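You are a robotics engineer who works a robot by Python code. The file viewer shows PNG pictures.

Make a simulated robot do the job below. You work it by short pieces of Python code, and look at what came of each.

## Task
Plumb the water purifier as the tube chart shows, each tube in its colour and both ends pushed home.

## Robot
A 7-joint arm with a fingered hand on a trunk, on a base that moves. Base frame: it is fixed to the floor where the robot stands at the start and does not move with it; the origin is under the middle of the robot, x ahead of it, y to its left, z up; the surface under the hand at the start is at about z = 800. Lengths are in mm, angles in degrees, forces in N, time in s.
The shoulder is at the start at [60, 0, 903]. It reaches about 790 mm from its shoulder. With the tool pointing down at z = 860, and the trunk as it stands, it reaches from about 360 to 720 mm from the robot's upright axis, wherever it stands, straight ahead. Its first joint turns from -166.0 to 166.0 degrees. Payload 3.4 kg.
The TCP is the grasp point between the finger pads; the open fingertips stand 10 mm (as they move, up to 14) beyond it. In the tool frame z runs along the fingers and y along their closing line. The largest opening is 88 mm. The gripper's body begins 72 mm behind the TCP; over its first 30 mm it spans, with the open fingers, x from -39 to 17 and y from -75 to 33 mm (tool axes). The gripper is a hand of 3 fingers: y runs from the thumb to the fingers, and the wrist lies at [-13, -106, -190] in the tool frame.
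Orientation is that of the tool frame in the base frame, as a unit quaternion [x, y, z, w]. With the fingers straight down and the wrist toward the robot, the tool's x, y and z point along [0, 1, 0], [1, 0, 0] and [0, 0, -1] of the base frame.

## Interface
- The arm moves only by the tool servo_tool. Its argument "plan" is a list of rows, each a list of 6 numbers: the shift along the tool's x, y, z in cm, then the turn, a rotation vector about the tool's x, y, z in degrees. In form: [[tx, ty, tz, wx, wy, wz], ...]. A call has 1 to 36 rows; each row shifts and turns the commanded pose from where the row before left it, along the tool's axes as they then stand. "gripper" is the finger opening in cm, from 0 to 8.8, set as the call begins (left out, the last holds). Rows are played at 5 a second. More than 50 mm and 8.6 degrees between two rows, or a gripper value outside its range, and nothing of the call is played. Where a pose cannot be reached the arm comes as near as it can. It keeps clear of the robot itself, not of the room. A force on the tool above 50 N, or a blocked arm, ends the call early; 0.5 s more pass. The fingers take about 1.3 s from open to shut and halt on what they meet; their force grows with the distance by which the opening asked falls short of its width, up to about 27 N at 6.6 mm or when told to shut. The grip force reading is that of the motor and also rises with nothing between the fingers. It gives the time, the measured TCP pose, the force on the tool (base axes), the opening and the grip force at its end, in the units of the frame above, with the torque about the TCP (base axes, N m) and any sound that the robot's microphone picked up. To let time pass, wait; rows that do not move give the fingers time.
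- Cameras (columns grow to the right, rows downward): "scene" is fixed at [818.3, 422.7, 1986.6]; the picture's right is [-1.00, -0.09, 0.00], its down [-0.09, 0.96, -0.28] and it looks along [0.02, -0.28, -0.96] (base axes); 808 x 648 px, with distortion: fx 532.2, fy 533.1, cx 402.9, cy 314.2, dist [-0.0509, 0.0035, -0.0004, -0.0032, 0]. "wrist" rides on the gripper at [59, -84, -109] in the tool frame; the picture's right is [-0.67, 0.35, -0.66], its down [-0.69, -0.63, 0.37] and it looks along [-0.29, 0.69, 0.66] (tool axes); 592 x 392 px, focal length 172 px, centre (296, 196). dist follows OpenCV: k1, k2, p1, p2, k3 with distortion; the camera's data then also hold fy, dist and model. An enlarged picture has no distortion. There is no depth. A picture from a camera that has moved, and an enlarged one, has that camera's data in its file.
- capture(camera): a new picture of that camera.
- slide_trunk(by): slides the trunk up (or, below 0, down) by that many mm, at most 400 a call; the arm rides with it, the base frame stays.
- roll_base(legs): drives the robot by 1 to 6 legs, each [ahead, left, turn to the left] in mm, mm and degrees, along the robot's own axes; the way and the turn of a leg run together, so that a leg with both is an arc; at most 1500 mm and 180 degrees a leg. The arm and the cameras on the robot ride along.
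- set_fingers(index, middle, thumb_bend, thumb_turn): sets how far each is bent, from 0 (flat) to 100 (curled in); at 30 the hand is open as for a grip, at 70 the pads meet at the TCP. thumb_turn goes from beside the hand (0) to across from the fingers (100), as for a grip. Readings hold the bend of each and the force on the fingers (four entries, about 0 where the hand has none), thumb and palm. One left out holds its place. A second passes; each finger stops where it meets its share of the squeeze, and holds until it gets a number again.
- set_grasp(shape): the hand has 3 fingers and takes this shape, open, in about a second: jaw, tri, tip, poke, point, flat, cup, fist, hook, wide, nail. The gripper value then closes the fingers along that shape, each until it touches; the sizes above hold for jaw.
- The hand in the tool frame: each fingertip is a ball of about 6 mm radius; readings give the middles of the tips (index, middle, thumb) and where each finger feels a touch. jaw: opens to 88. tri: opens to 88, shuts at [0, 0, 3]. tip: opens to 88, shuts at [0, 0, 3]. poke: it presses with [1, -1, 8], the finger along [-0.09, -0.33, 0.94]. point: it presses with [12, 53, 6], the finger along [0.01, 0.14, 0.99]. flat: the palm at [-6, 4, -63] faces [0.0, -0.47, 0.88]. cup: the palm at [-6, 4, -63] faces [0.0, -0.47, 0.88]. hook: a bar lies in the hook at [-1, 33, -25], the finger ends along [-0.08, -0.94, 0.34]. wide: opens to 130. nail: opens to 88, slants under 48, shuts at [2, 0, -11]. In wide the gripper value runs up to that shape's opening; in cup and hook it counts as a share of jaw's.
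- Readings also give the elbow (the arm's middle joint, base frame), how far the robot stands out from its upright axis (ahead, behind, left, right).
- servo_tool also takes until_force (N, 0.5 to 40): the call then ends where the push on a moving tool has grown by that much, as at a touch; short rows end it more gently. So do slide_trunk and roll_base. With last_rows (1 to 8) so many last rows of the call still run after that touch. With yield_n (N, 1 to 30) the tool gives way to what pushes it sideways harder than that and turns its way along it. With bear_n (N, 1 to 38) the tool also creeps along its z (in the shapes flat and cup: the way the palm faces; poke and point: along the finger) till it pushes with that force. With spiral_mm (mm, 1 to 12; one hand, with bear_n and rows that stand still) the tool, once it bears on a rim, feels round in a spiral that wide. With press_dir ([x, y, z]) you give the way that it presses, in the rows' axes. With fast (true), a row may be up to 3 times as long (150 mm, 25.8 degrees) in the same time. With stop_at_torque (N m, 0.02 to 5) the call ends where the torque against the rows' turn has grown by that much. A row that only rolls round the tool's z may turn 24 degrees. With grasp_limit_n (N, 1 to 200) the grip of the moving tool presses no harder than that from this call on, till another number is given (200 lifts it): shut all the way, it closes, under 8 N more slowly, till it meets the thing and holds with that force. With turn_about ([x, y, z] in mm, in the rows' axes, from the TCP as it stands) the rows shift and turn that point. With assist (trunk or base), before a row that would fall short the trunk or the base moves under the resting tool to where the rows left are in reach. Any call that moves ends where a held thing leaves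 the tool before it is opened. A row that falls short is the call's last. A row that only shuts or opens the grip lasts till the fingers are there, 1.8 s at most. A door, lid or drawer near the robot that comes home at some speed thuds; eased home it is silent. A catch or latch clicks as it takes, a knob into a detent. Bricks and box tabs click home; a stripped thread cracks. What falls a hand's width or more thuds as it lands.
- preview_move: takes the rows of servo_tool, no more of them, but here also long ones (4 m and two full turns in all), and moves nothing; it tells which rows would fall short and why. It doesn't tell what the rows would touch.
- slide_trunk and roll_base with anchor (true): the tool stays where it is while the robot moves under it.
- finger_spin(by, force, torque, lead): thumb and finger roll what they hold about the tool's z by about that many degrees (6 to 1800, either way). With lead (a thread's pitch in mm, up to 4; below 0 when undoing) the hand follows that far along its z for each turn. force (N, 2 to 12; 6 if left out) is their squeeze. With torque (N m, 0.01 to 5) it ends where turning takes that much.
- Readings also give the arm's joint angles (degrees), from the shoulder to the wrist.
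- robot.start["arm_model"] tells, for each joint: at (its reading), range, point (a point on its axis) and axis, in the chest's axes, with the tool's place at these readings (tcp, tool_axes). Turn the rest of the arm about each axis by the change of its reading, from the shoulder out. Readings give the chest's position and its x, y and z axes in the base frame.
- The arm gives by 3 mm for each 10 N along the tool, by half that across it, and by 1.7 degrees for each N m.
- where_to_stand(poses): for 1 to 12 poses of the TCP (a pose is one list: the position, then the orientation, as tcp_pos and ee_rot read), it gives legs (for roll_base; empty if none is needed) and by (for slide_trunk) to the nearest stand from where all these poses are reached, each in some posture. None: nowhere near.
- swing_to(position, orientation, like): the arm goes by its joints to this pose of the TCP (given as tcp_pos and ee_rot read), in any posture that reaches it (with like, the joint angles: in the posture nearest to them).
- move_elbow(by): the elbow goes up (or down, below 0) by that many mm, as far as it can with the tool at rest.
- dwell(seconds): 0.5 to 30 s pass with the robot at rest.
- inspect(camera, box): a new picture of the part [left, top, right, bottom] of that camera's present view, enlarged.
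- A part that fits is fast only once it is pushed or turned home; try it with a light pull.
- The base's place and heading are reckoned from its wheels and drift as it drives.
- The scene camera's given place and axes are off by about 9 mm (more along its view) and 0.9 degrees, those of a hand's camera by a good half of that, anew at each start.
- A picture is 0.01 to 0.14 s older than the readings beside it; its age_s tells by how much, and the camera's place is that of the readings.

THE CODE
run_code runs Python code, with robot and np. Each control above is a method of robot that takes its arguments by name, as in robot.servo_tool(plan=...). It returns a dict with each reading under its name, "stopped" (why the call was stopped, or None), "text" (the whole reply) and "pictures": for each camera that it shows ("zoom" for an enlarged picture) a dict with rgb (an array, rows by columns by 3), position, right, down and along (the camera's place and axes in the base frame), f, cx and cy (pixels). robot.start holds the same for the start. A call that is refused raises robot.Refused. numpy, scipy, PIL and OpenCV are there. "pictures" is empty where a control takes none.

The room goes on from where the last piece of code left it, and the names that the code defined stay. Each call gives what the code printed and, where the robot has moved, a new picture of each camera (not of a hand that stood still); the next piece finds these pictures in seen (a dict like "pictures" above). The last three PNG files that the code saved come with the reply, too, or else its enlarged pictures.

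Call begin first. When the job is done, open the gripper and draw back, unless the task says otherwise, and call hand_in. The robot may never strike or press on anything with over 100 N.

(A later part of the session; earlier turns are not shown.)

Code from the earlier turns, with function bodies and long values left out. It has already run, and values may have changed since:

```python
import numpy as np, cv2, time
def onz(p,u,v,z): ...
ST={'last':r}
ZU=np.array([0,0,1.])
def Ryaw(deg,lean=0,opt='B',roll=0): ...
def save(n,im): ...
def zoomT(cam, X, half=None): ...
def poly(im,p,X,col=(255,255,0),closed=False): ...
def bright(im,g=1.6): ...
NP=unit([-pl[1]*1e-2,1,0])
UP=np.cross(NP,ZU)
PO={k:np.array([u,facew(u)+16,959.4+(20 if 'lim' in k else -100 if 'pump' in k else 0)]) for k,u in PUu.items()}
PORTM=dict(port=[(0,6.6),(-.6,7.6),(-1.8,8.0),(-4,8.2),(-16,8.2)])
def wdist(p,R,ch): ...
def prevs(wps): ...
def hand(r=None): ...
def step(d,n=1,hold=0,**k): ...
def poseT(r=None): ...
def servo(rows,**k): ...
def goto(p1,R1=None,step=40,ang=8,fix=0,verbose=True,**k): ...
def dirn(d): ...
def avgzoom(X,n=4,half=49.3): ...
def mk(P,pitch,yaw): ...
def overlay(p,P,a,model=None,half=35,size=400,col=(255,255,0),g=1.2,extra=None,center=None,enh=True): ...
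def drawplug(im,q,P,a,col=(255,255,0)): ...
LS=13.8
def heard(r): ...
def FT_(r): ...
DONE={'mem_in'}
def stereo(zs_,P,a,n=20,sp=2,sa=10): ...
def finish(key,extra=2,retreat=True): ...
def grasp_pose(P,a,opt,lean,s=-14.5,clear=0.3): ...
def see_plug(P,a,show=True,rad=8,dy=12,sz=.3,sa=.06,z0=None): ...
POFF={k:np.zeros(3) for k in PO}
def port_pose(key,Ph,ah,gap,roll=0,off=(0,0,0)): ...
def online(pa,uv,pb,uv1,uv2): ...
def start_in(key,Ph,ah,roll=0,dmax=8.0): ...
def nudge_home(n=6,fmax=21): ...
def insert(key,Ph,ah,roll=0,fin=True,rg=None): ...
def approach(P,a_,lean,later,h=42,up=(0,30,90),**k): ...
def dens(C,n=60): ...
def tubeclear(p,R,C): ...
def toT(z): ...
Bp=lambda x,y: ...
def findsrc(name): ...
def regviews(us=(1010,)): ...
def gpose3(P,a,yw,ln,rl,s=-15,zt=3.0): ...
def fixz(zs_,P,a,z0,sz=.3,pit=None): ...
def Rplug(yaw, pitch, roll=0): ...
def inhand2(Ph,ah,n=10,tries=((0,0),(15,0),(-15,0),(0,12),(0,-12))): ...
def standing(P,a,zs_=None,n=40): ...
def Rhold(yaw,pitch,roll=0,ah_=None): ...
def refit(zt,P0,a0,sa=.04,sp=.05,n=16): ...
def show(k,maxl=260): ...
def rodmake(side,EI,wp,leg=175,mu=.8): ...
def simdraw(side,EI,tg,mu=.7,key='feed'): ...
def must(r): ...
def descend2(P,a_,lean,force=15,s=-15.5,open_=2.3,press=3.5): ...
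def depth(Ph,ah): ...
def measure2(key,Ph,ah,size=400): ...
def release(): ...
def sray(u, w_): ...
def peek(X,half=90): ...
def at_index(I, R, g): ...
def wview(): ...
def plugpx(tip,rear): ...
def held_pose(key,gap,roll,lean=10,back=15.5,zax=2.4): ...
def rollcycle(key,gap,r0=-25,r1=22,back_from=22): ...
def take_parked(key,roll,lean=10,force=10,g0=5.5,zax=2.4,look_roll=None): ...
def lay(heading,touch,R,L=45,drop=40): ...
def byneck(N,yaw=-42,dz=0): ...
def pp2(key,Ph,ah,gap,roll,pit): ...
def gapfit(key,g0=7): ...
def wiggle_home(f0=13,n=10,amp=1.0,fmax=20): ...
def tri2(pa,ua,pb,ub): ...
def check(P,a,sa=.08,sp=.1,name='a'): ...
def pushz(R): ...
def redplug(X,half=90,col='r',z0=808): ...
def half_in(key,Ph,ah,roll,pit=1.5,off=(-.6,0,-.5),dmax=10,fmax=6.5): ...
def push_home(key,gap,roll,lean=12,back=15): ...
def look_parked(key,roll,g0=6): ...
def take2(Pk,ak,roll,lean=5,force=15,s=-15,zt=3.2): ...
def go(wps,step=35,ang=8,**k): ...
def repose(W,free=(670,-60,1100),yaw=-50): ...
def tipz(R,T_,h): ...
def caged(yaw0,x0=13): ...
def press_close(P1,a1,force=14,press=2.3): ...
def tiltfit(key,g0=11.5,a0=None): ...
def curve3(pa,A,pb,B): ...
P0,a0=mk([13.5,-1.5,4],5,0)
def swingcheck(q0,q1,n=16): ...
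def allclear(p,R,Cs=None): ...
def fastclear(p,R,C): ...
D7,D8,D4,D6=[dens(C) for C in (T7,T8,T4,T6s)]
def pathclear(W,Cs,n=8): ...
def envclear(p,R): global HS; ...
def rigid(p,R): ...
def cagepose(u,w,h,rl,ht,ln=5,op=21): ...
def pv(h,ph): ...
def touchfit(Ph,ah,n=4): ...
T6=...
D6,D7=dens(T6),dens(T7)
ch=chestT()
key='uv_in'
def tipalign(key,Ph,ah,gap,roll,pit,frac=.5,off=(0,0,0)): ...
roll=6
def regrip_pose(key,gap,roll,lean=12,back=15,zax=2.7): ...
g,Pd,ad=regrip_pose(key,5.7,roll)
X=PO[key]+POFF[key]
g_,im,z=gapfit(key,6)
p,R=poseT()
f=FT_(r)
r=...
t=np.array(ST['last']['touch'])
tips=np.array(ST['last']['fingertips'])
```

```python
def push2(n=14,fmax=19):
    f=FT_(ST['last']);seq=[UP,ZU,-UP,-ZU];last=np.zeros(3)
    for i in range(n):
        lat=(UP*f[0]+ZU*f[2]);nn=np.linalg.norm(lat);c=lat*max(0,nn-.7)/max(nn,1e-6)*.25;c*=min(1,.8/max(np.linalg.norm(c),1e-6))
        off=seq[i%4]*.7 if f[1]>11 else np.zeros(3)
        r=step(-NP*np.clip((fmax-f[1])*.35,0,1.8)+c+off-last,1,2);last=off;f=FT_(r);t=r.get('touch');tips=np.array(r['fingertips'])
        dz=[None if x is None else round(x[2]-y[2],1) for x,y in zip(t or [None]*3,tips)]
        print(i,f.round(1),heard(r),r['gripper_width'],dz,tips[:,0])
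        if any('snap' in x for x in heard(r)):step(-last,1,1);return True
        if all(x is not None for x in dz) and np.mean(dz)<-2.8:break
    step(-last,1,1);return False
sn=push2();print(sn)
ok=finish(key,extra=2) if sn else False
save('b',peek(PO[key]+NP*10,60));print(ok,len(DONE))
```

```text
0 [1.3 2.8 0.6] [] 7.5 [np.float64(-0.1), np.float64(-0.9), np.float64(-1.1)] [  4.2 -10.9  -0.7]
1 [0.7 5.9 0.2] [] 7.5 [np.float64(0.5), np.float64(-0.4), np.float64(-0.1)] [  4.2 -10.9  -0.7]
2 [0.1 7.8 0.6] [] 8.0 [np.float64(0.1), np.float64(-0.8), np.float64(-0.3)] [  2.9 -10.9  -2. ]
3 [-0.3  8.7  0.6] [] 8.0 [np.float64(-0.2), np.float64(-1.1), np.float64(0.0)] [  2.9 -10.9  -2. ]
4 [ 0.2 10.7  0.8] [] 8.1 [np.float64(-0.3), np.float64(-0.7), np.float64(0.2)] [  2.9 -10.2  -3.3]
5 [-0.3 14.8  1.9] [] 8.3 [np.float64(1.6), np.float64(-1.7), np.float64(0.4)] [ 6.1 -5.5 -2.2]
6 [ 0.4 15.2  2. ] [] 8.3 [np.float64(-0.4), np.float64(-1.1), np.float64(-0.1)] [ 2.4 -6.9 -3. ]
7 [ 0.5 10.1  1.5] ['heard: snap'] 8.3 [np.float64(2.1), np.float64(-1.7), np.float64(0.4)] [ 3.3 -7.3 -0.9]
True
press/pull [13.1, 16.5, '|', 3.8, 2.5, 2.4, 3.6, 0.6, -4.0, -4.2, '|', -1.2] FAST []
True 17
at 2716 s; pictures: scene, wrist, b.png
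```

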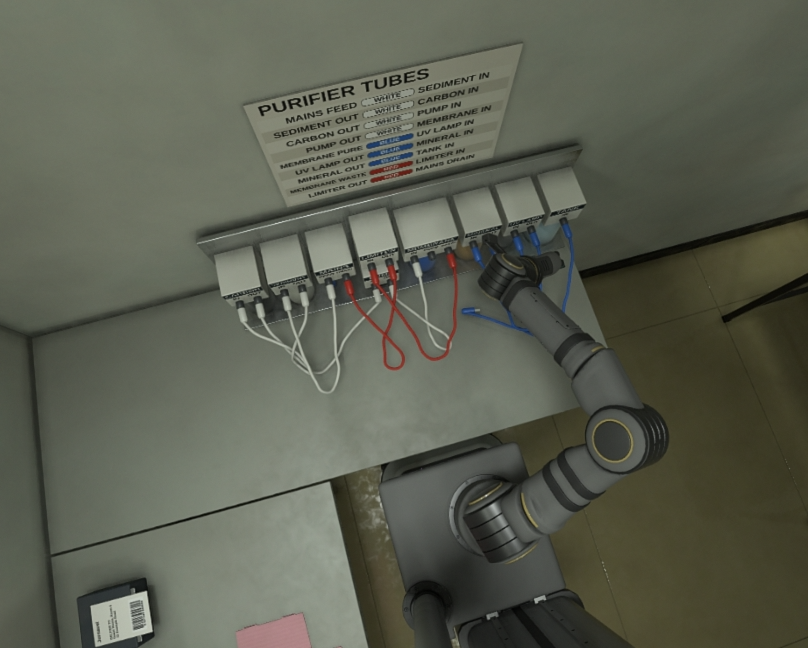

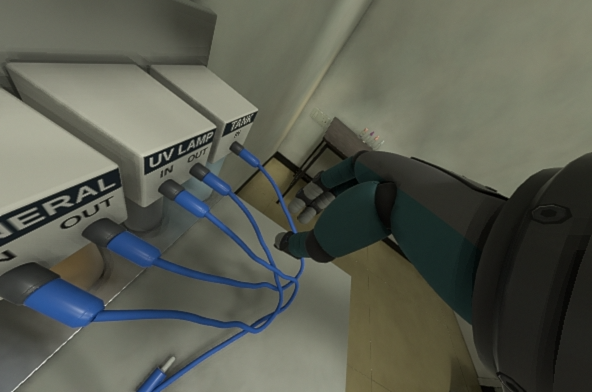

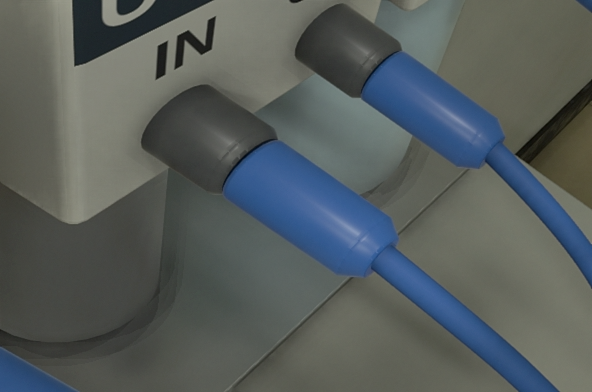

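```python
p,R=poseT();go([(np.array([590,-150,1030.]),R)])
z1=zoomT('wrist',np.array([630,-170,830.]),100);save('a',bright(z1['rgb'],1.3))
go([(np.array([520,-150,1040.]),R)])
zs=zoomT('scene',np.array([640,-180,830.]),60);save('b',bright(zs['rgb'],1.4))
```

```text
at 2718 s; pictures: scene, wrist, a.png, b.png
```

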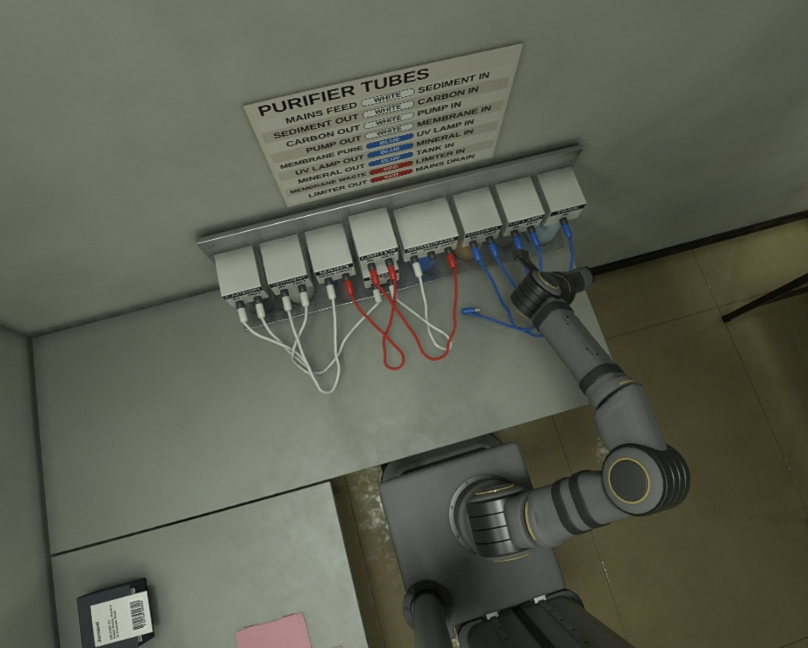

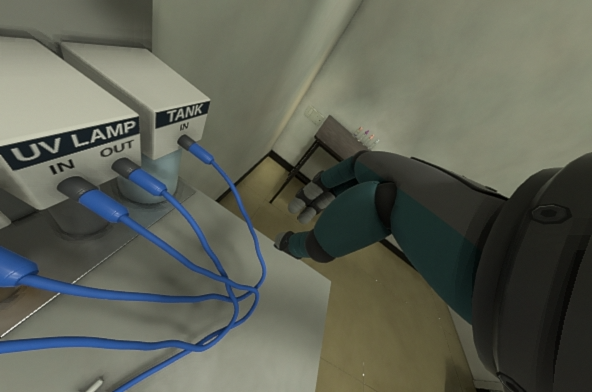

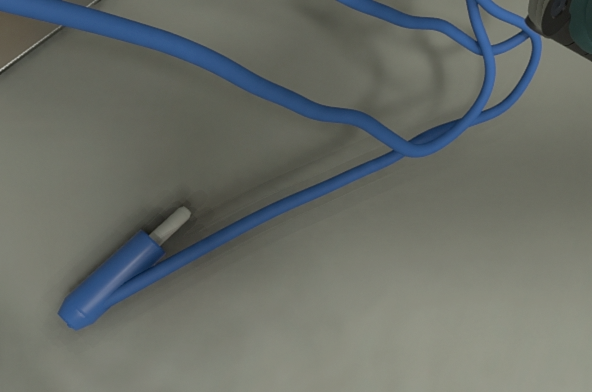

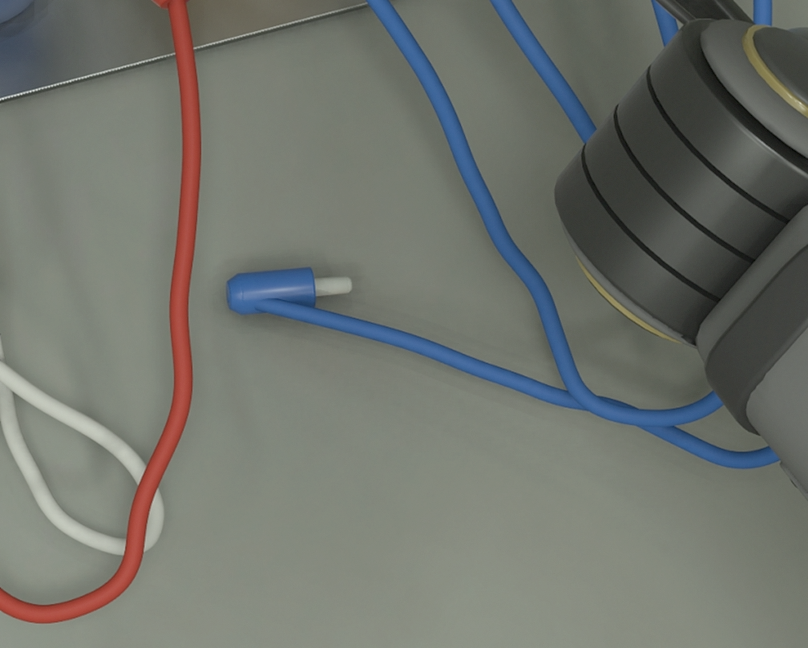

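```python
A=[(255,303),(320,318),(400,340),(470,368),(540,392),(590,405),(680,438),(740,460)]
B=[(85,312),(115,297),(170,265),(230,232),(290,202),(350,177),(400,153),(440,130),(490,113),(520,90),(537,55),(533,30)]
print(curve3(zs,A,z1,B))
Pq,aq=stereo([z1,zs],np.array([665,-208,807.5]),dirn(170));print('pivot',Pq-aq*30)
print([onz(zs,*u,808).round(1) for u in ((350,285),(315,287),(230,295))])
print(curve3(zs,[(380,5),(440,105),(490,220),(535,285),(570,380),(610,410),(660,418),(715,402)],z1,[(0,0),(130,35),(230,70),(310,110),(360,122),(405,148),(440,140),(478,108),(490,70),(478,20)]))
```

```text
[[ 681.65 -207.14  807.46    0.01   24.  ]
 [ 662.37 -193.95  812.92    0.33   67.  ]
 [ 639.69 -176.95  819.4     0.11  106.  ]
 [ 620.   -160.18  820.58    0.34  137.  ]
 [ 601.38 -143.63  827.6     0.28  168.  ]
 [ 588.06 -133.12  833.9     0.06  192.  ]
 [ 564.99 -111.85  842.51    0.17  231.  ]
 [ 547.31  -99.31  839.94    0.21  255.  ]]
stereo [ 661.21 -208.61  802.06] yaw 168.4 pitch 2.5 score 0.56
pivot [ 690.56 -214.66  800.77]
[array([ 647.3, -203.8,  808. ]), array([ 659.5, -206.6,  808. ]), array([ 689.3, -212.3,  808. ])]
[[ 692.92 -187.59 1148.25    0.02  253.  ]
 [ 663.04 -183.4  1060.13    0.     99.  ]
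 [ 623.49 -182.42  924.05    0.05   98.  ]
 [ 624.86 -150.9   952.26    0.01  167.  ]
 [ 581.02 -151.33  796.18    0.03  130.  ]
 [ 586.87 -126.2   850.8     0.11  179.  ]
 [ 571.36 -119.    849.58    0.11  199.  ]
 [ 552.98 -118.13  854.73    0.31  227.  ]]
at 2718 s; pictures: none, as the robot has not moved
```

```python
T5w=np.array([(689,-212,808),(662,-194,812),(640,-177,817),(620,-160,821),(601,-144,827),(588,-133,834),(565,-112,842),(547,-99,845)],float)
T6[5:9,2]-=6;D6=dens(T6)
Rr=Ryaw(-54,2,'B',-4);Xr=np.array([634,-172,818.]);pr_=Xr-Rr@[-2,0,1.0]
Wr=[(np.array([640,-150,1020.]),Ryaw(-70,2)),(np.array([655,-155,930.]),Rr),(np.array([648,-162,865.]),Rr),(pr_+[5,3,22],Rr),(pr_,Rr)]
p,R=poseT()
Wl=[(np.array([655,-190,875.]),Rr),(np.array([615,-190,822.]),Rr),(np.array([660,-190,850.]),Ryaw(-20,5)),(np.array([673,-233,811.]),Ryaw(-10,5)),(np.array([665,-190,830.]),Ryaw(-20,5)),(np.array([670,-180,950.]),Ryaw(-50,5)),(np.array([735,-220,985.]),Ryaw(-88,5)),port_pose('pure',P0,a0,8,2)]
for a1,b1 in zip([(p,R)]+Wr+Wl,Wr+Wl):print(b1[0].round(),pathclear([a1,b1],(D6,D7,D8,D4),6),rigid(*b1)[:1],round(wdist(*b1,ch)))
print(prevs(Wr+Wl))
```

```text
[ 640. -150. 1020.] [(112.0, 0), (103.5, 0), (114.5, 6), (163.8, 6)] [(115.0, 'min_out', 0)] 338
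[ 655. -155.  930.] [(49.2, 0), (57.5, 2), (50.5, 6), (89.8, 6)] [(82.9, 'min_in', 2)] 293
[ 648. -162.  865.] [(8.8, 2), (39.5, 5), (35.0, 8), (64.2, 8)] [(82.9, 'min_in', 4)] 307
[ 640. -171.  841.] [(-3.7, 3), (32.9, 5), (29.2, 13), (44.2, 17)] [(82.8, 'min_in', 9)] 322
[ 635. -174.  819.] [(-9.7, 5), (32.8, 10), (11.4, 17), (23.5, 17)] [(90.0, 'min_in', 9)] 332
[ 655. -190.  875.] [(-9.2, 5), (32.1, 5), (11.4, 17), (23.5, 17)] [(52.7, 'min_in', 4)] 331
[ 615. -190.  822.] [(-13.2, 24), (8.4, 10), (-5.0, 17), (38.0, 17)] [(73.0, 'min_out', 9)] 351
[ 660. -190.  850.] [(-13.2, 24), (8.4, 10), (-5.0, 17), (38.0, 17)] [(55.8, 'min_in', 9)] 332
[ 673. -233.  811.] [(-2.4, 10), (28.5, 10), (8.1, 17), (27.5, 17)] [(52.8, 'min_in', 25)] 382
[ 665. -190.  830.] [(1.2, 10), (37.7, 10), (8.1, 17), (27.5, 17)] [(65.1, 'min_in', 9)] 334
[ 670. -180.  950.] [(3.9, 10), (36.0, 10), (28.8, 7), (52.0, 17)] [(57.8, 'min_in', 2)] 317
[ 735. -220.  985.] [(50.8, 0), (58.9, 3), (29.6, 0), (48.5, 6)] [(43.6, 'waste', 0)] 414
[ 741. -265.  962.] [(63.5, 2), (100.1, 2), (12.8, 0), (10.2, 6)] [(5.6, 'mem_in', 6)] 462
every row is in reach
at 2718 s; pictures: scene, wrist
```

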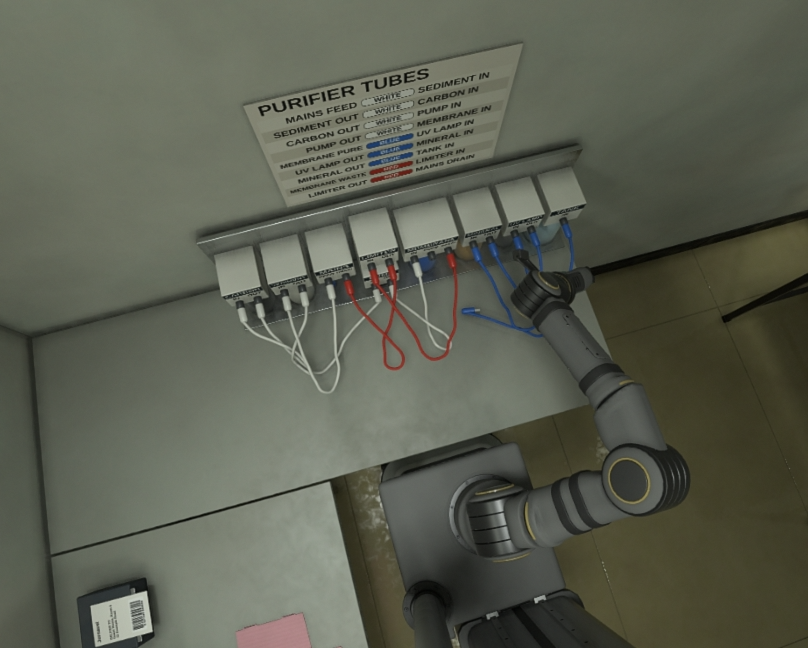

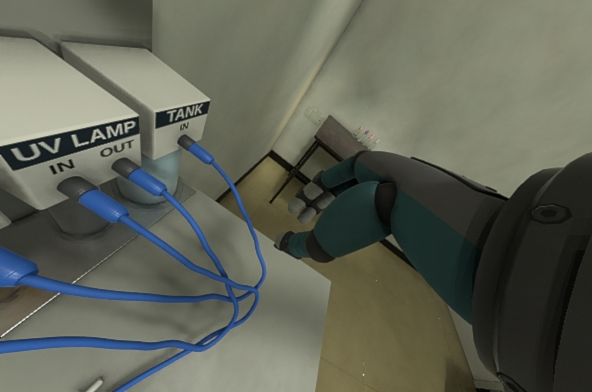

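```python
go(Wr[:3],gripper=2.4);go(Wr[3:4],step=8,until_force=5);hand()
z3=zoomT('wrist',Xr+[15,-12,0],70);im=bright(z3['rgb'],1.3).copy();poly(im,z3,T5w,(0,255,0));save('a',im)
```

```text
w 23.1 ff 0.1 [0.0, 0.0, 0.0, 0.1, 0.0, 0.0] tips [[4.8, 17.0, 3.1], [-8.4, 18.0, 3.8], [-0.3, -18.8, 2.3]] touch None F [ 0.46 -0.18  1.7 ] stop None []
at 2722 s; pictures: scene, wrist, a.png
```

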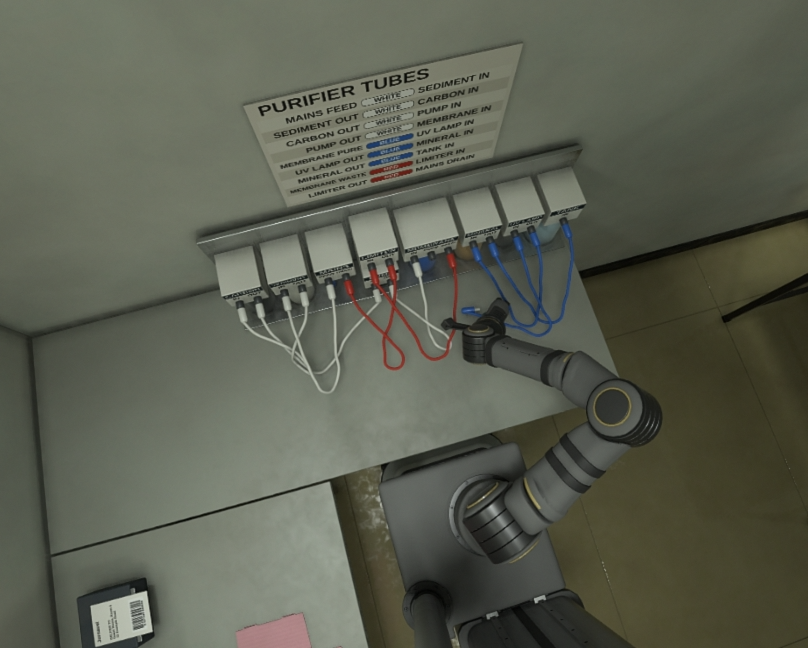

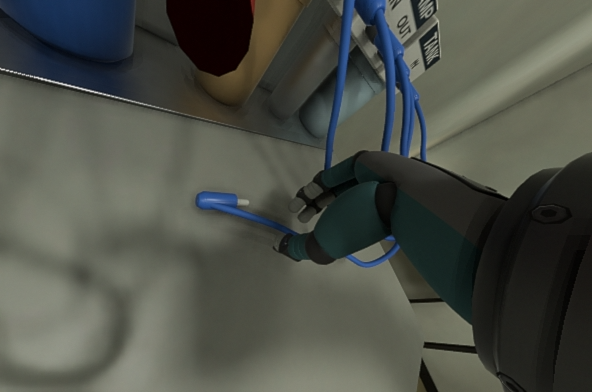

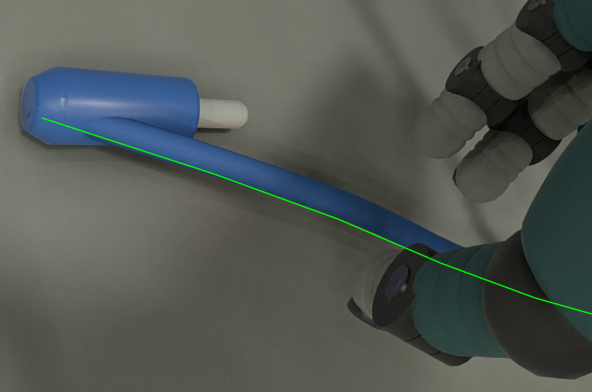

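```python
pr2=pr_+Rr[:,1]*3+[0,0,-.5]
go([(pr2+[1,1,8],Rr),(pr2,Rr)],step=5,until_force=4);print(poseT()[0],FT_(ST['last']))
r=servo([[0]*6]*6,gripper=0,grasp_limit_n=10);hand()
save('a',peek(Xr+[15,-12,0],70))
r=step([2,0,12],3,2);hand();save('b',peek(Xr+[15,-12,6],70))
```

```text
[ 633.94 -175.29  818.87] [ 0.32  0.84 -0.1 ]
w 0.0 ff 10.2 [0.0, 0.0, 0.0, 0.0, 0.0, 0.0] tips [[5.1, 1.1, 3.4], [-10.6, 3.6, 3.9], [-0.1, -11.9, 4.0]] touch None F [ 0.28 -1.19  0.4 ] stop None []
w 0.0 ff 9.5 [0.1, 0.0, 0.0, 0.1, 0.0, 0.0] tips [[4.0, 3.2, 4.1], [-10.9, 1.4, 3.7], [0.1, -11.1, 3.5]] touch None F [-1.06  0.31 -0.1 ] stop None []
at 2727 s; pictures: scene, wrist, a.png, b.png
```

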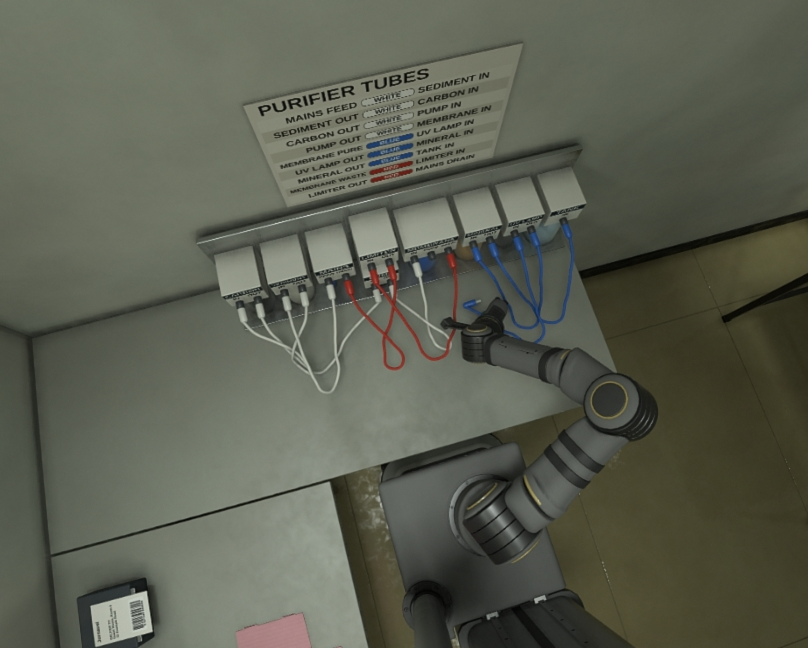

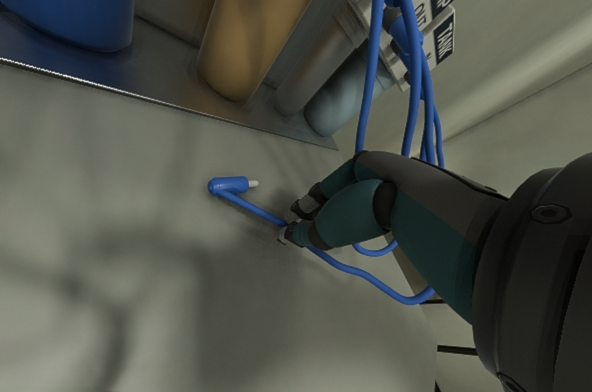

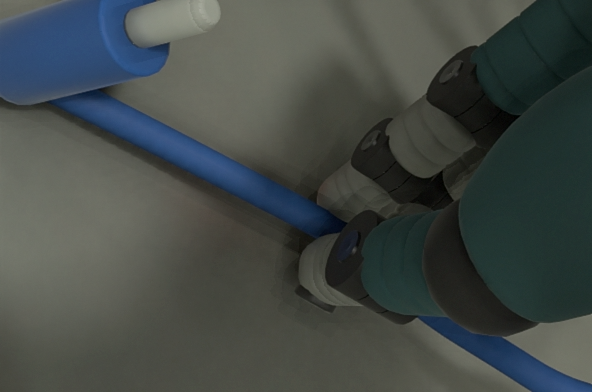

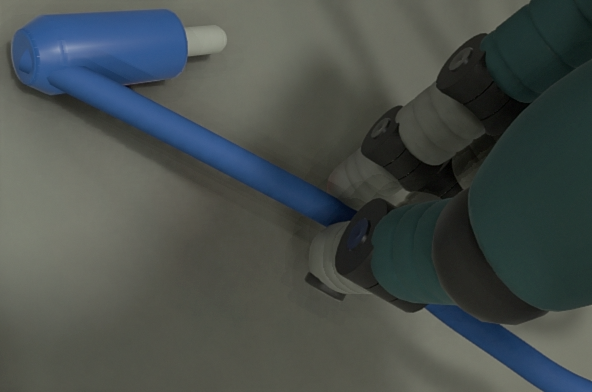

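```python
p,R=poseT();go([(np.array([640,-172,860.]),R),(np.array([642,-168,890.]),R)],step=6);servo([[0]*6]*8);hand()
p,R=poseT();z5=zoomT('wrist',p+[40,-40,-25],70);save('a',bright(z5['rgb'],1.3))
zs=zoomT('scene',np.array([660,-190,860.]),50);save('b',bright(zs['rgb'],1.4));print(p)
```

```text
w 0.0 ff 10.1 [0.1, 0.0, 0.0, 0.0, 0.0, 0.0] tips [[4.0, 3.2, 4.1], [-10.9, 1.4, 3.7], [0.1, -11.1, 3.5]] touch None F [0.65 0.82 0.  ] stop None []
[ 642.76 -167.74  890.  ]
at 2732 s; pictures: scene, wrist, a.png, b.png
```

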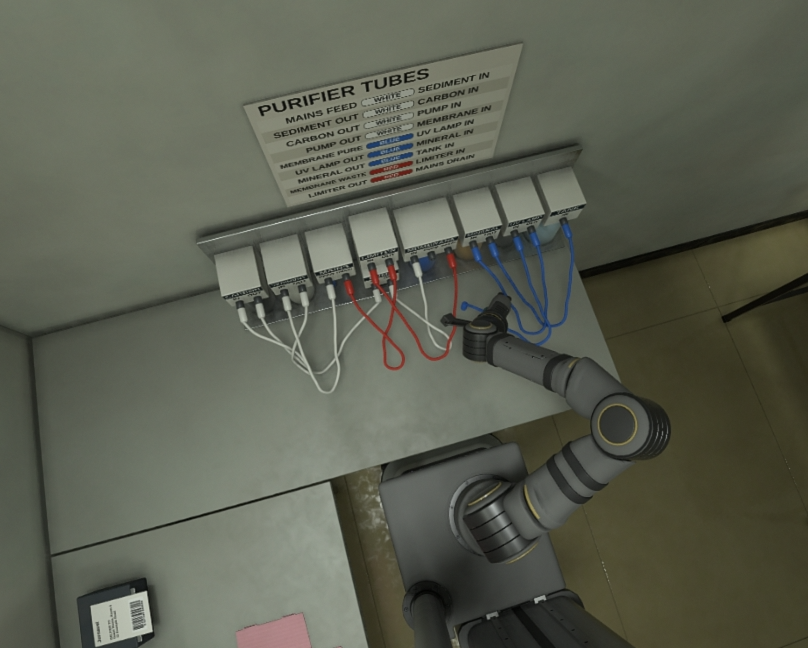

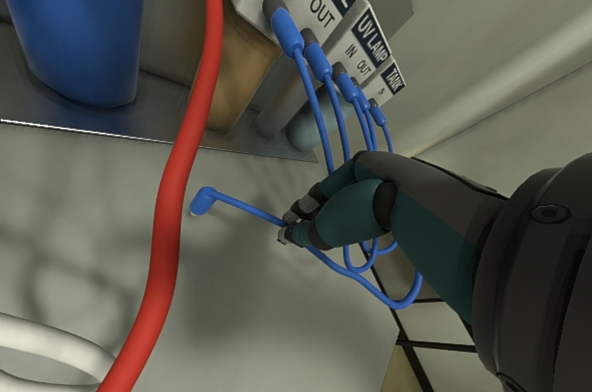

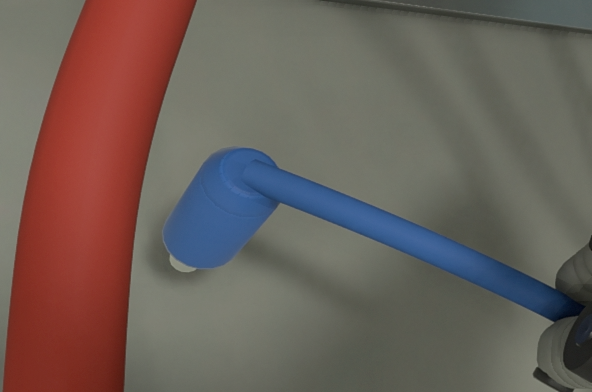

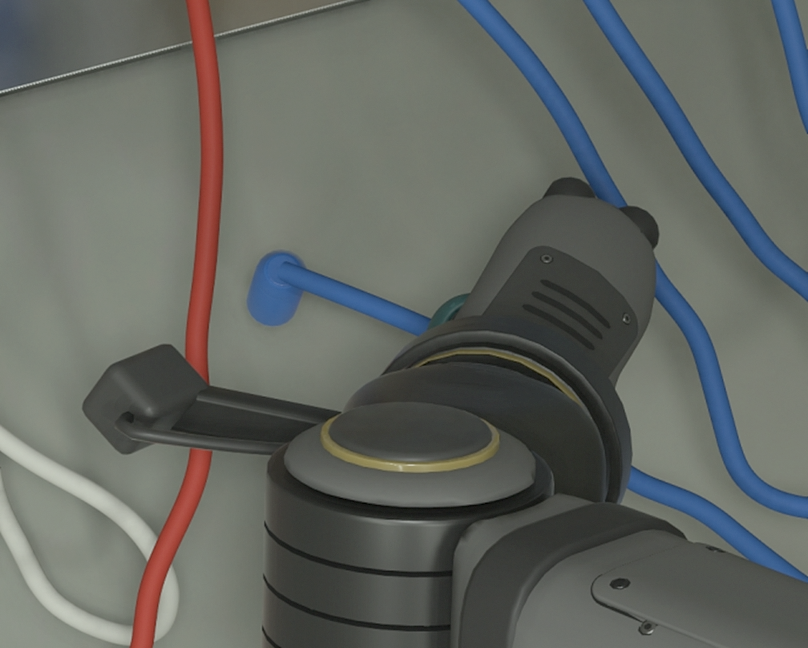

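```python
piv,e=tri2(zs,(281,270),z5,(246,174));p,R=poseT();offp=piv-p;print(piv,e,offp)
hq=-14;pf=np.array([664,-222,803.5]);T_=pf+dirn(hq)*42;D=-dirn(hq)
Wd0=[(T_+[0,0,50]-offp,R)]
Wd=[(T_+41.5*(np.sin(np.radians(f))*D+np.cos(np.radians(f))*ZU)-offp-[0,0,1.5+f/84*5],R) for f in (0,15,30,45,58,70,78,84)]
for g in Wd0+Wd[::2]+Wd[-1:]:print(g[0].round(),pathclear([g,g],(D6,D8,D4),1))
go(Wd0,step=5);servo([[0]*6]*8)
go(Wd,step=6,until_force=6);servo([[0]*6]*3);hand()
Pq,aq,zz=see_plug(np.r_[pf[:2],808]+dirn(hq)*30,dirn(hq),rad=22,dy=40,z0=808);print('pivot',Pq-aq*30,poseT()[0])
```

```text
[ 687.73 -214.99  859.76] 0.9907989238250391 [ 44.96 -47.2  -30.1 ]
[ 660. -185.  884.] [(13.4, 3), (20.3, 8), (60.1, 17)]
[ 660. -185.  874.] [(8.6, 3), (17.5, 8), (52.8, 17)]
[ 640. -180.  866.] [(-4.8, 2), (37.1, 13), (56.0, 17)]
[ 626. -176.  851.] [(-4.2, 4), (27.7, 17), (55.6, 17)]
[ 620. -175.  836.] [(-5.1, 4), (14.1, 17), (44.0, 17)]
[ 620. -175.  831.] [(-4.1, 24), (10.1, 17), (40.0, 17)]
w 0.0 ff 10.4 [0.0, 0.0, 0.1, 0.0, 0.0, 0.1] tips [[4.0, 3.2, 4.1], [-10.9, 1.4, 3.7], [0.5, -10.5, 3.9]] touch None F [-0.3  -0.21  0.4 ] stop None []
plug [ 694.29 -229.    807.52] yaw -14.5 pitch -0.1 score 0.91/154 moved [ 1.18  0.26 -0.48]
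pivot [ 665.24 -221.49  807.55] [ 620.24 -174.17  830.73]
at 2739 s; pictures: scene, wrist, look.png
```

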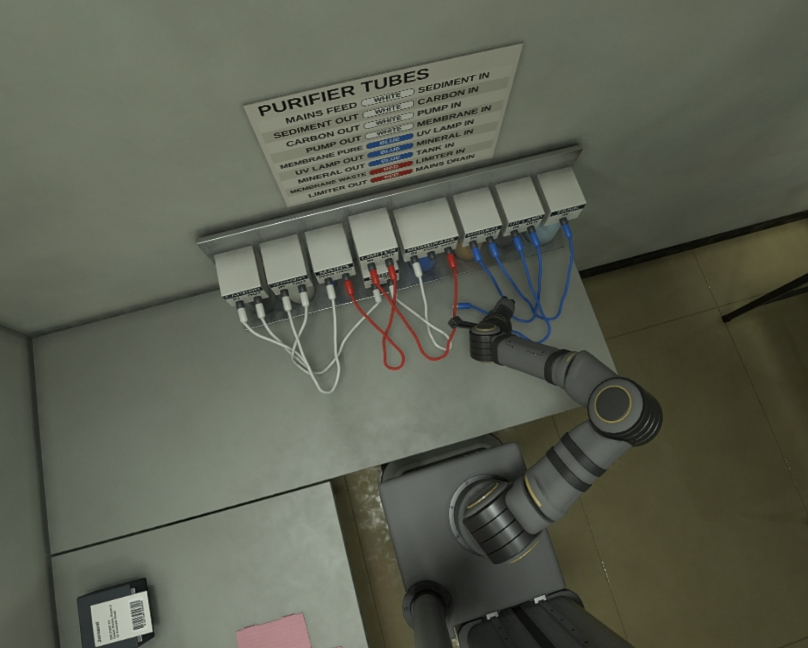

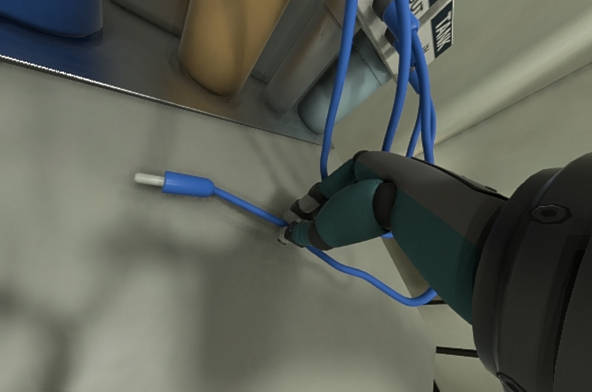

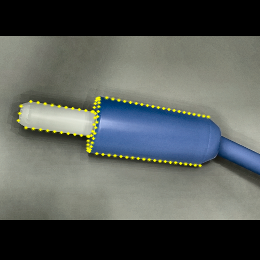

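```python
p,R=poseT();go([(p+[-1,1,-8],R)],step=4)
servo([[0]*6]*3,gripper=.8);servo([[0]*6]*3,gripper=1.4);servo([[0]*6]*5,gripper=2.6);hand()
Pq,aq,zz=see_plug(Pq+[-3,-8,0],aq,rad=26,dy=35,z0=808);print('pivot',Pq-aq*30,poseT()[0])
```

```text
w 25.6 ff 0.0 [0.0, 0.1, 0.1, 0.0, 0.0, 0.0] tips [[4.5, 19.4, 3.0], [-9.0, 19.1, 2.8], [0.6, -19.7, 1.6]] touch None F [0.13 0.06 0.9 ] stop None []
plug [ 695.61 -234.69  807.75] yaw -15.7 pitch 0.0 score 0.87/150 moved [4.33 2.31 0.23]
pivot [ 666.73 -226.56  807.73] [ 618.4  -173.42  822.73]
at 2745 s; pictures: scene, wrist, look.png
```

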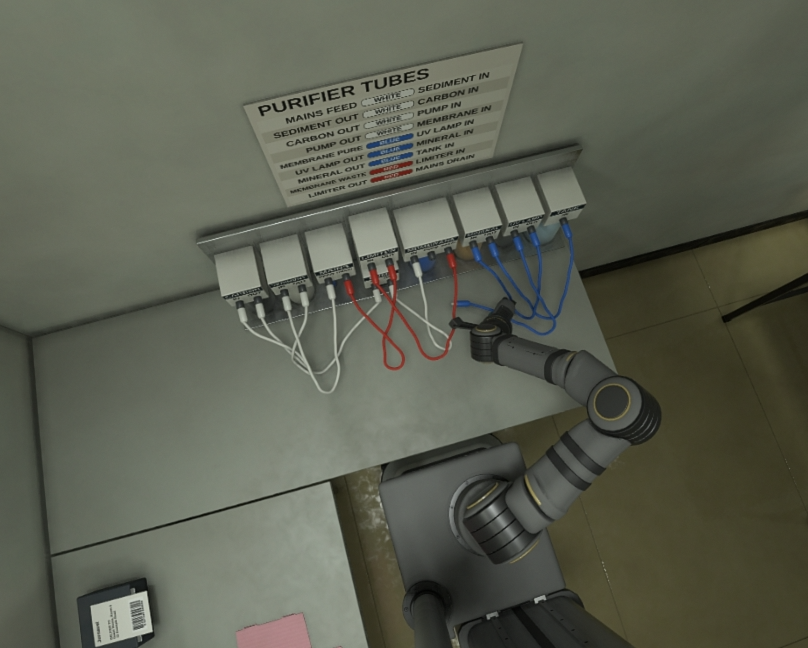

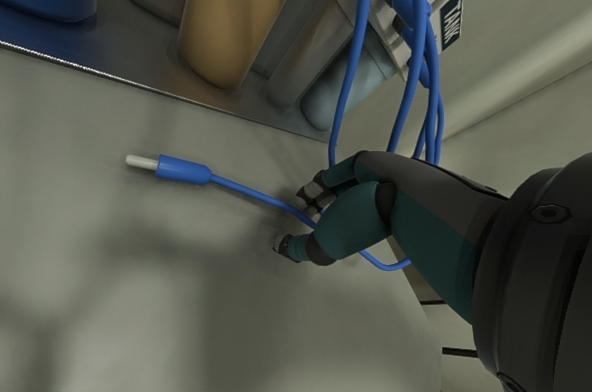

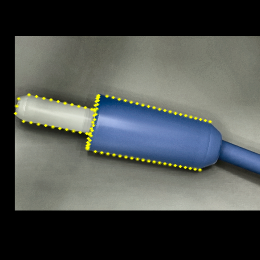

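```python
p,R=poseT();gp=grasp_pose(Pq,aq,'B',5,-15.0)
Wg=[(p+[6,0,24],R),(np.array([655,-200,848.]),Ryaw(-32,5)),(gp[0]+[-6,6,30],gp[1])]
for a1,b1 in zip([(p,R)]+Wg,Wg+[gp]):print(b1[0].round(),pathclear([a1,b1],(D6,D8,D4),6),rigid(*b1)[:1])
go(Wg,step=8,ang=4,until_force=5);hand()
Pq,aq,zz=see_plug(Pq,aq,rad=22,dy=30,z0=808);print('pivot',Pq-aq*30,poseT()[0])
gp=grasp_pose(Pq,aq,'B',5,-15.0);print(gp[0],pathclear([gp,gp],(D6,D8,D4),1),rigid(*gp))
```

```text
[ 624. -173.  847.] [(-7.4, 4), (3.1, 17), (32.9, 17)] [(78.3, 'min_out', 9)]
[ 655. -200.  848.] [(-10.2, 4), (25.3, 17), (52.8, 17)] [(48.7, 'min_in', 9)]
[ 677. -225.  841.] [(-1.8, 5), (16.4, 11), (51.0, 17)] [(36.0, 'min_in', 9)]
[ 683. -231.  811.] [(3.7, 10), (6.0, 14), (20.3, 17)] [(57.9, 'waste', 9)]
w 25.8 ff 0.1 [0.0, 0.1, 0.0, 0.1, 0.0, 0.1] tips [[4.5, 19.4, 3.0], [-9.0, 19.1, 2.8], [0.6, -19.7, 1.6]] touch None F [-0.13  1.02  0.1 ] stop None []
plug [ 695.25 -258.12  808.09] yaw -15.1 pitch -2.4 score 0.39/154 moved [ -0.36 -23.43   0.34]
pivot [ 666.31 -250.31  809.36] [ 677.   -224.87  839.47]
[ 682.44 -254.54  811.06] [(21.7, 25), (-3.1, 14), (22.7, 17)] [(41.3, 'cans', 2), (42.0, 'cans', 4)]
at 2751 s; pictures: scene, wrist, look.png
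```

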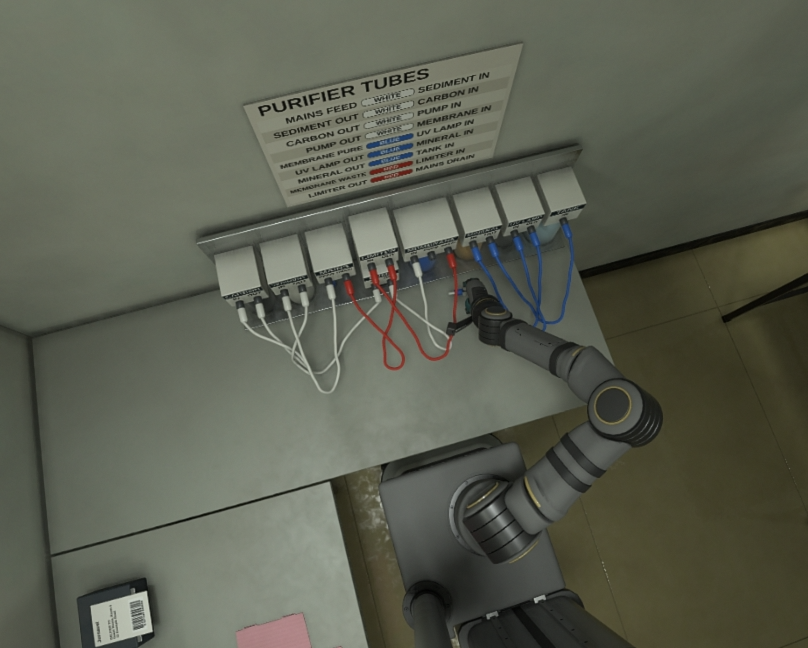

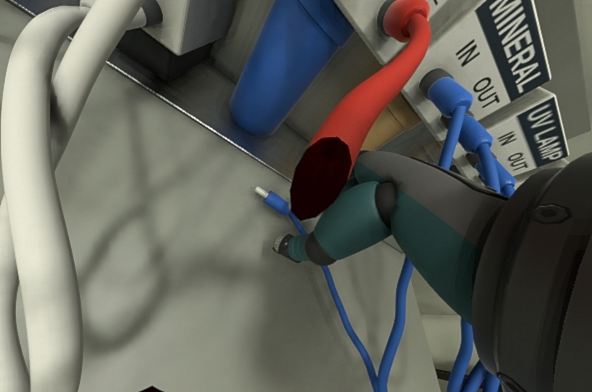

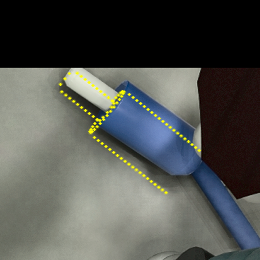

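```python
servo([[0]*6]*4)
Pq,aq=plugpx((258,189),(287,210));print(Pq,aq)
Pq,aq,zz=see_plug(Pq,aq,rad=10,dy=15,z0=808);print('pivot',Pq-aq*30,poseT()[0])
gp=grasp_pose(Pq,aq,'B',5,-15.0);print(gp[0],pathclear([gp,gp],(D6,D8,D4),1),rigid(*gp))
g2=(gp[0]+[0,0,22],gp[1]);print(pathclear([poseT(),g2],(D6,D8,D4),6),rigid(*g2))
```

```text
[ 695.56 -262.41  808.  ] [ 0.99 -0.17  0.  ]
plug [ 694.07 -262.41  806.94] yaw -8.8 pitch -0.7 score 0.80/154 moved [-1.49 -0.   -1.06]
pivot [ 664.43 -257.82  807.33] [ 677.13 -224.78  839.59]
[ 680.95 -260.26  811.06] [(14.6, 25), (3.7, 14), (25.6, 17)] [(35.5, 'cans', 2), (35.5, 'min_in', 25)]
[(4.6, 10), (11.6, 14), (39.9, 17)] [(24.2, 'min_in', 25), (26.8, 'min_in', 22)]
at 2752 s; pictures: scene, wrist, look.png
```

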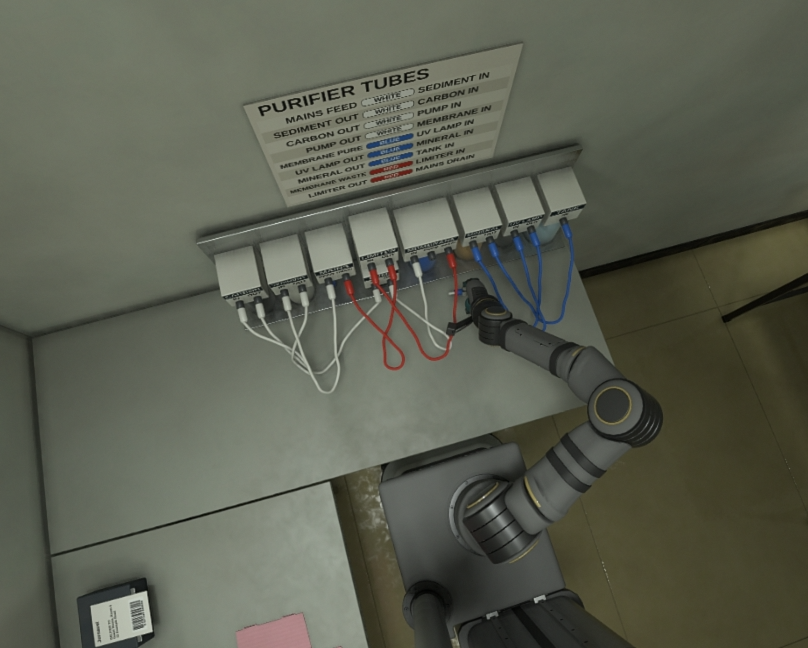

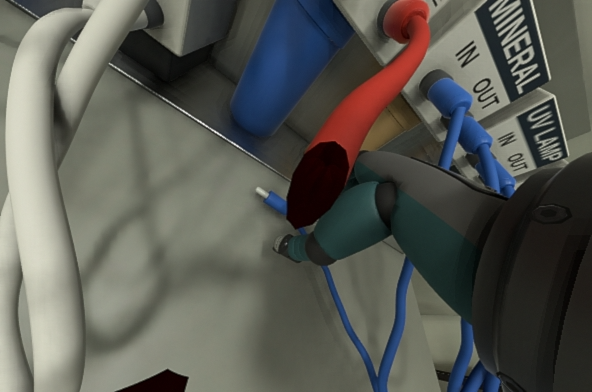

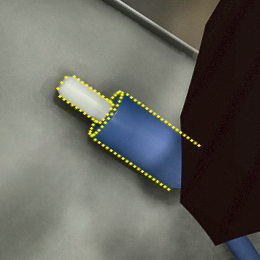

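```python
go([g2],step=6,ang=3,until_force=5,gripper=2.5);goto(*g2,fix=1);servo([[0]*6]*3)
P2,a2,zz=see_plug(Pq,aq,rad=10,dy=15,z0=808);print('pivot',P2-a2*30,poseT()[0])
zs=zoomT('scene',Pq,35);save('b',bright(zs['rgb'],1.4))
```

```text
goto [ 681.28 -260.21  833.17] err [0.33 0.05 0.11] 0.4 deg stop None F [0.74 0.78 0.4 ] q [62.2, 59.6, 50.7, 107.5, 60.4, -19.5, -97.5] elb [ 596.   83. 1216.]
plug [ 693.63 -263.32  806.87] yaw -9.3 pitch -0.7 score 0.78/154 moved [-0.44 -0.91 -0.07]
pivot [ 664.02 -258.49  807.21] [ 681.19 -260.19  833.19]
at 2756 s; pictures: scene, wrist, look.png, b.png
```

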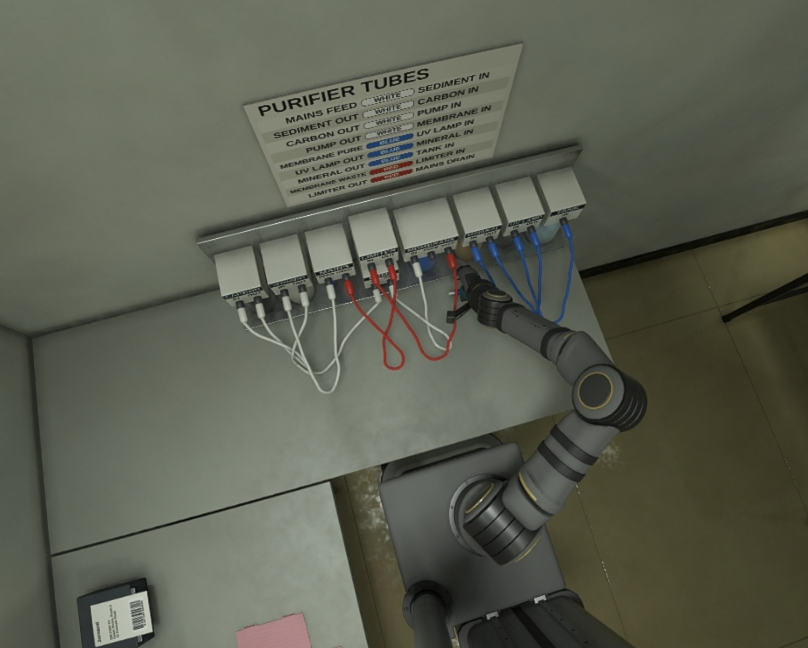

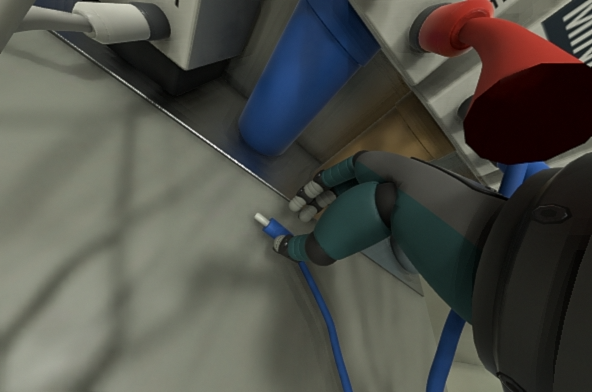

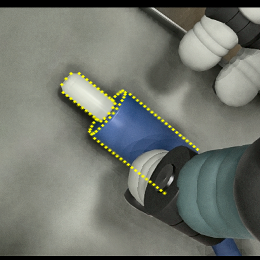

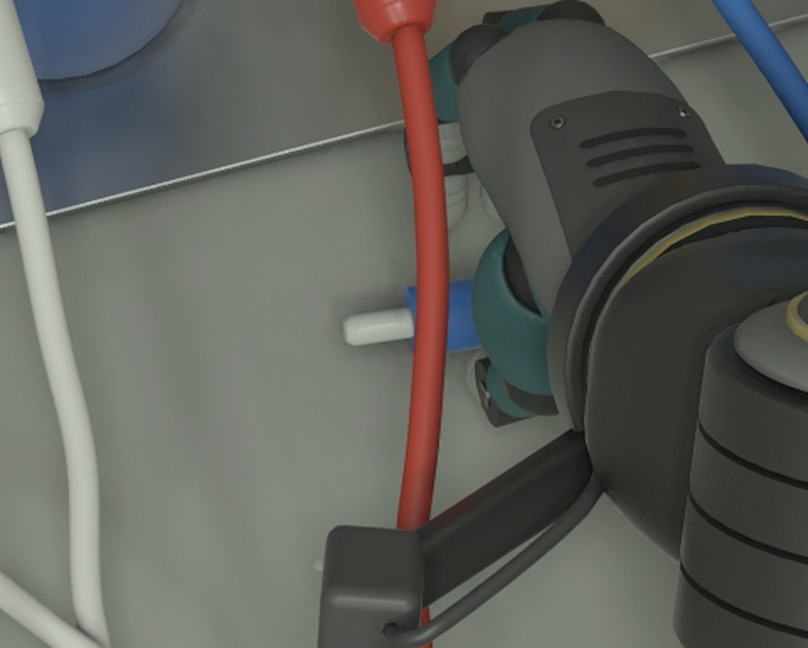

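```python
Pq,aq=P2,a2
descend2(Pq,aq,5,force=15,s=-15.0,open_=2.4,press=2.4)
p,R=poseT();Ph,ah=check(p+R@P0,R@a0)
```

```text
down at [-0.09  0.06 -2.29] [-0.17  1.24  5.8 ] [0.0, 0.0, 0.0, 0.0, 5.6, 0.1] [None, None, [-2.7, -20.6, 10.3]]
w 8.2 ff 14.8 [8.6, 7.3, 0.0, 0.0, 18.1, 0.0] tips [[4.8, 8.9, 3.6], [-10.6, 8.5, 2.7], [-0.3, -13.7, 2.9]] touch [[4.7, 5.0, 3.2], [-9.8, 4.6, 4.3], [0.1, -11.1, 4.0]] F [-0.14  2.1   5.6 ] stop None []
refit P [12.72 -1.56  4.68] pitch 5.1 yaw 4.3 tip [26.43 -0.53  5.92] y0 -2.5 score 0.89
depth [0.4, -0.1, 0.6] touch dz [-0.4, 1.6, 1.1]
at 2762 s; pictures: scene, wrist, a.png
```

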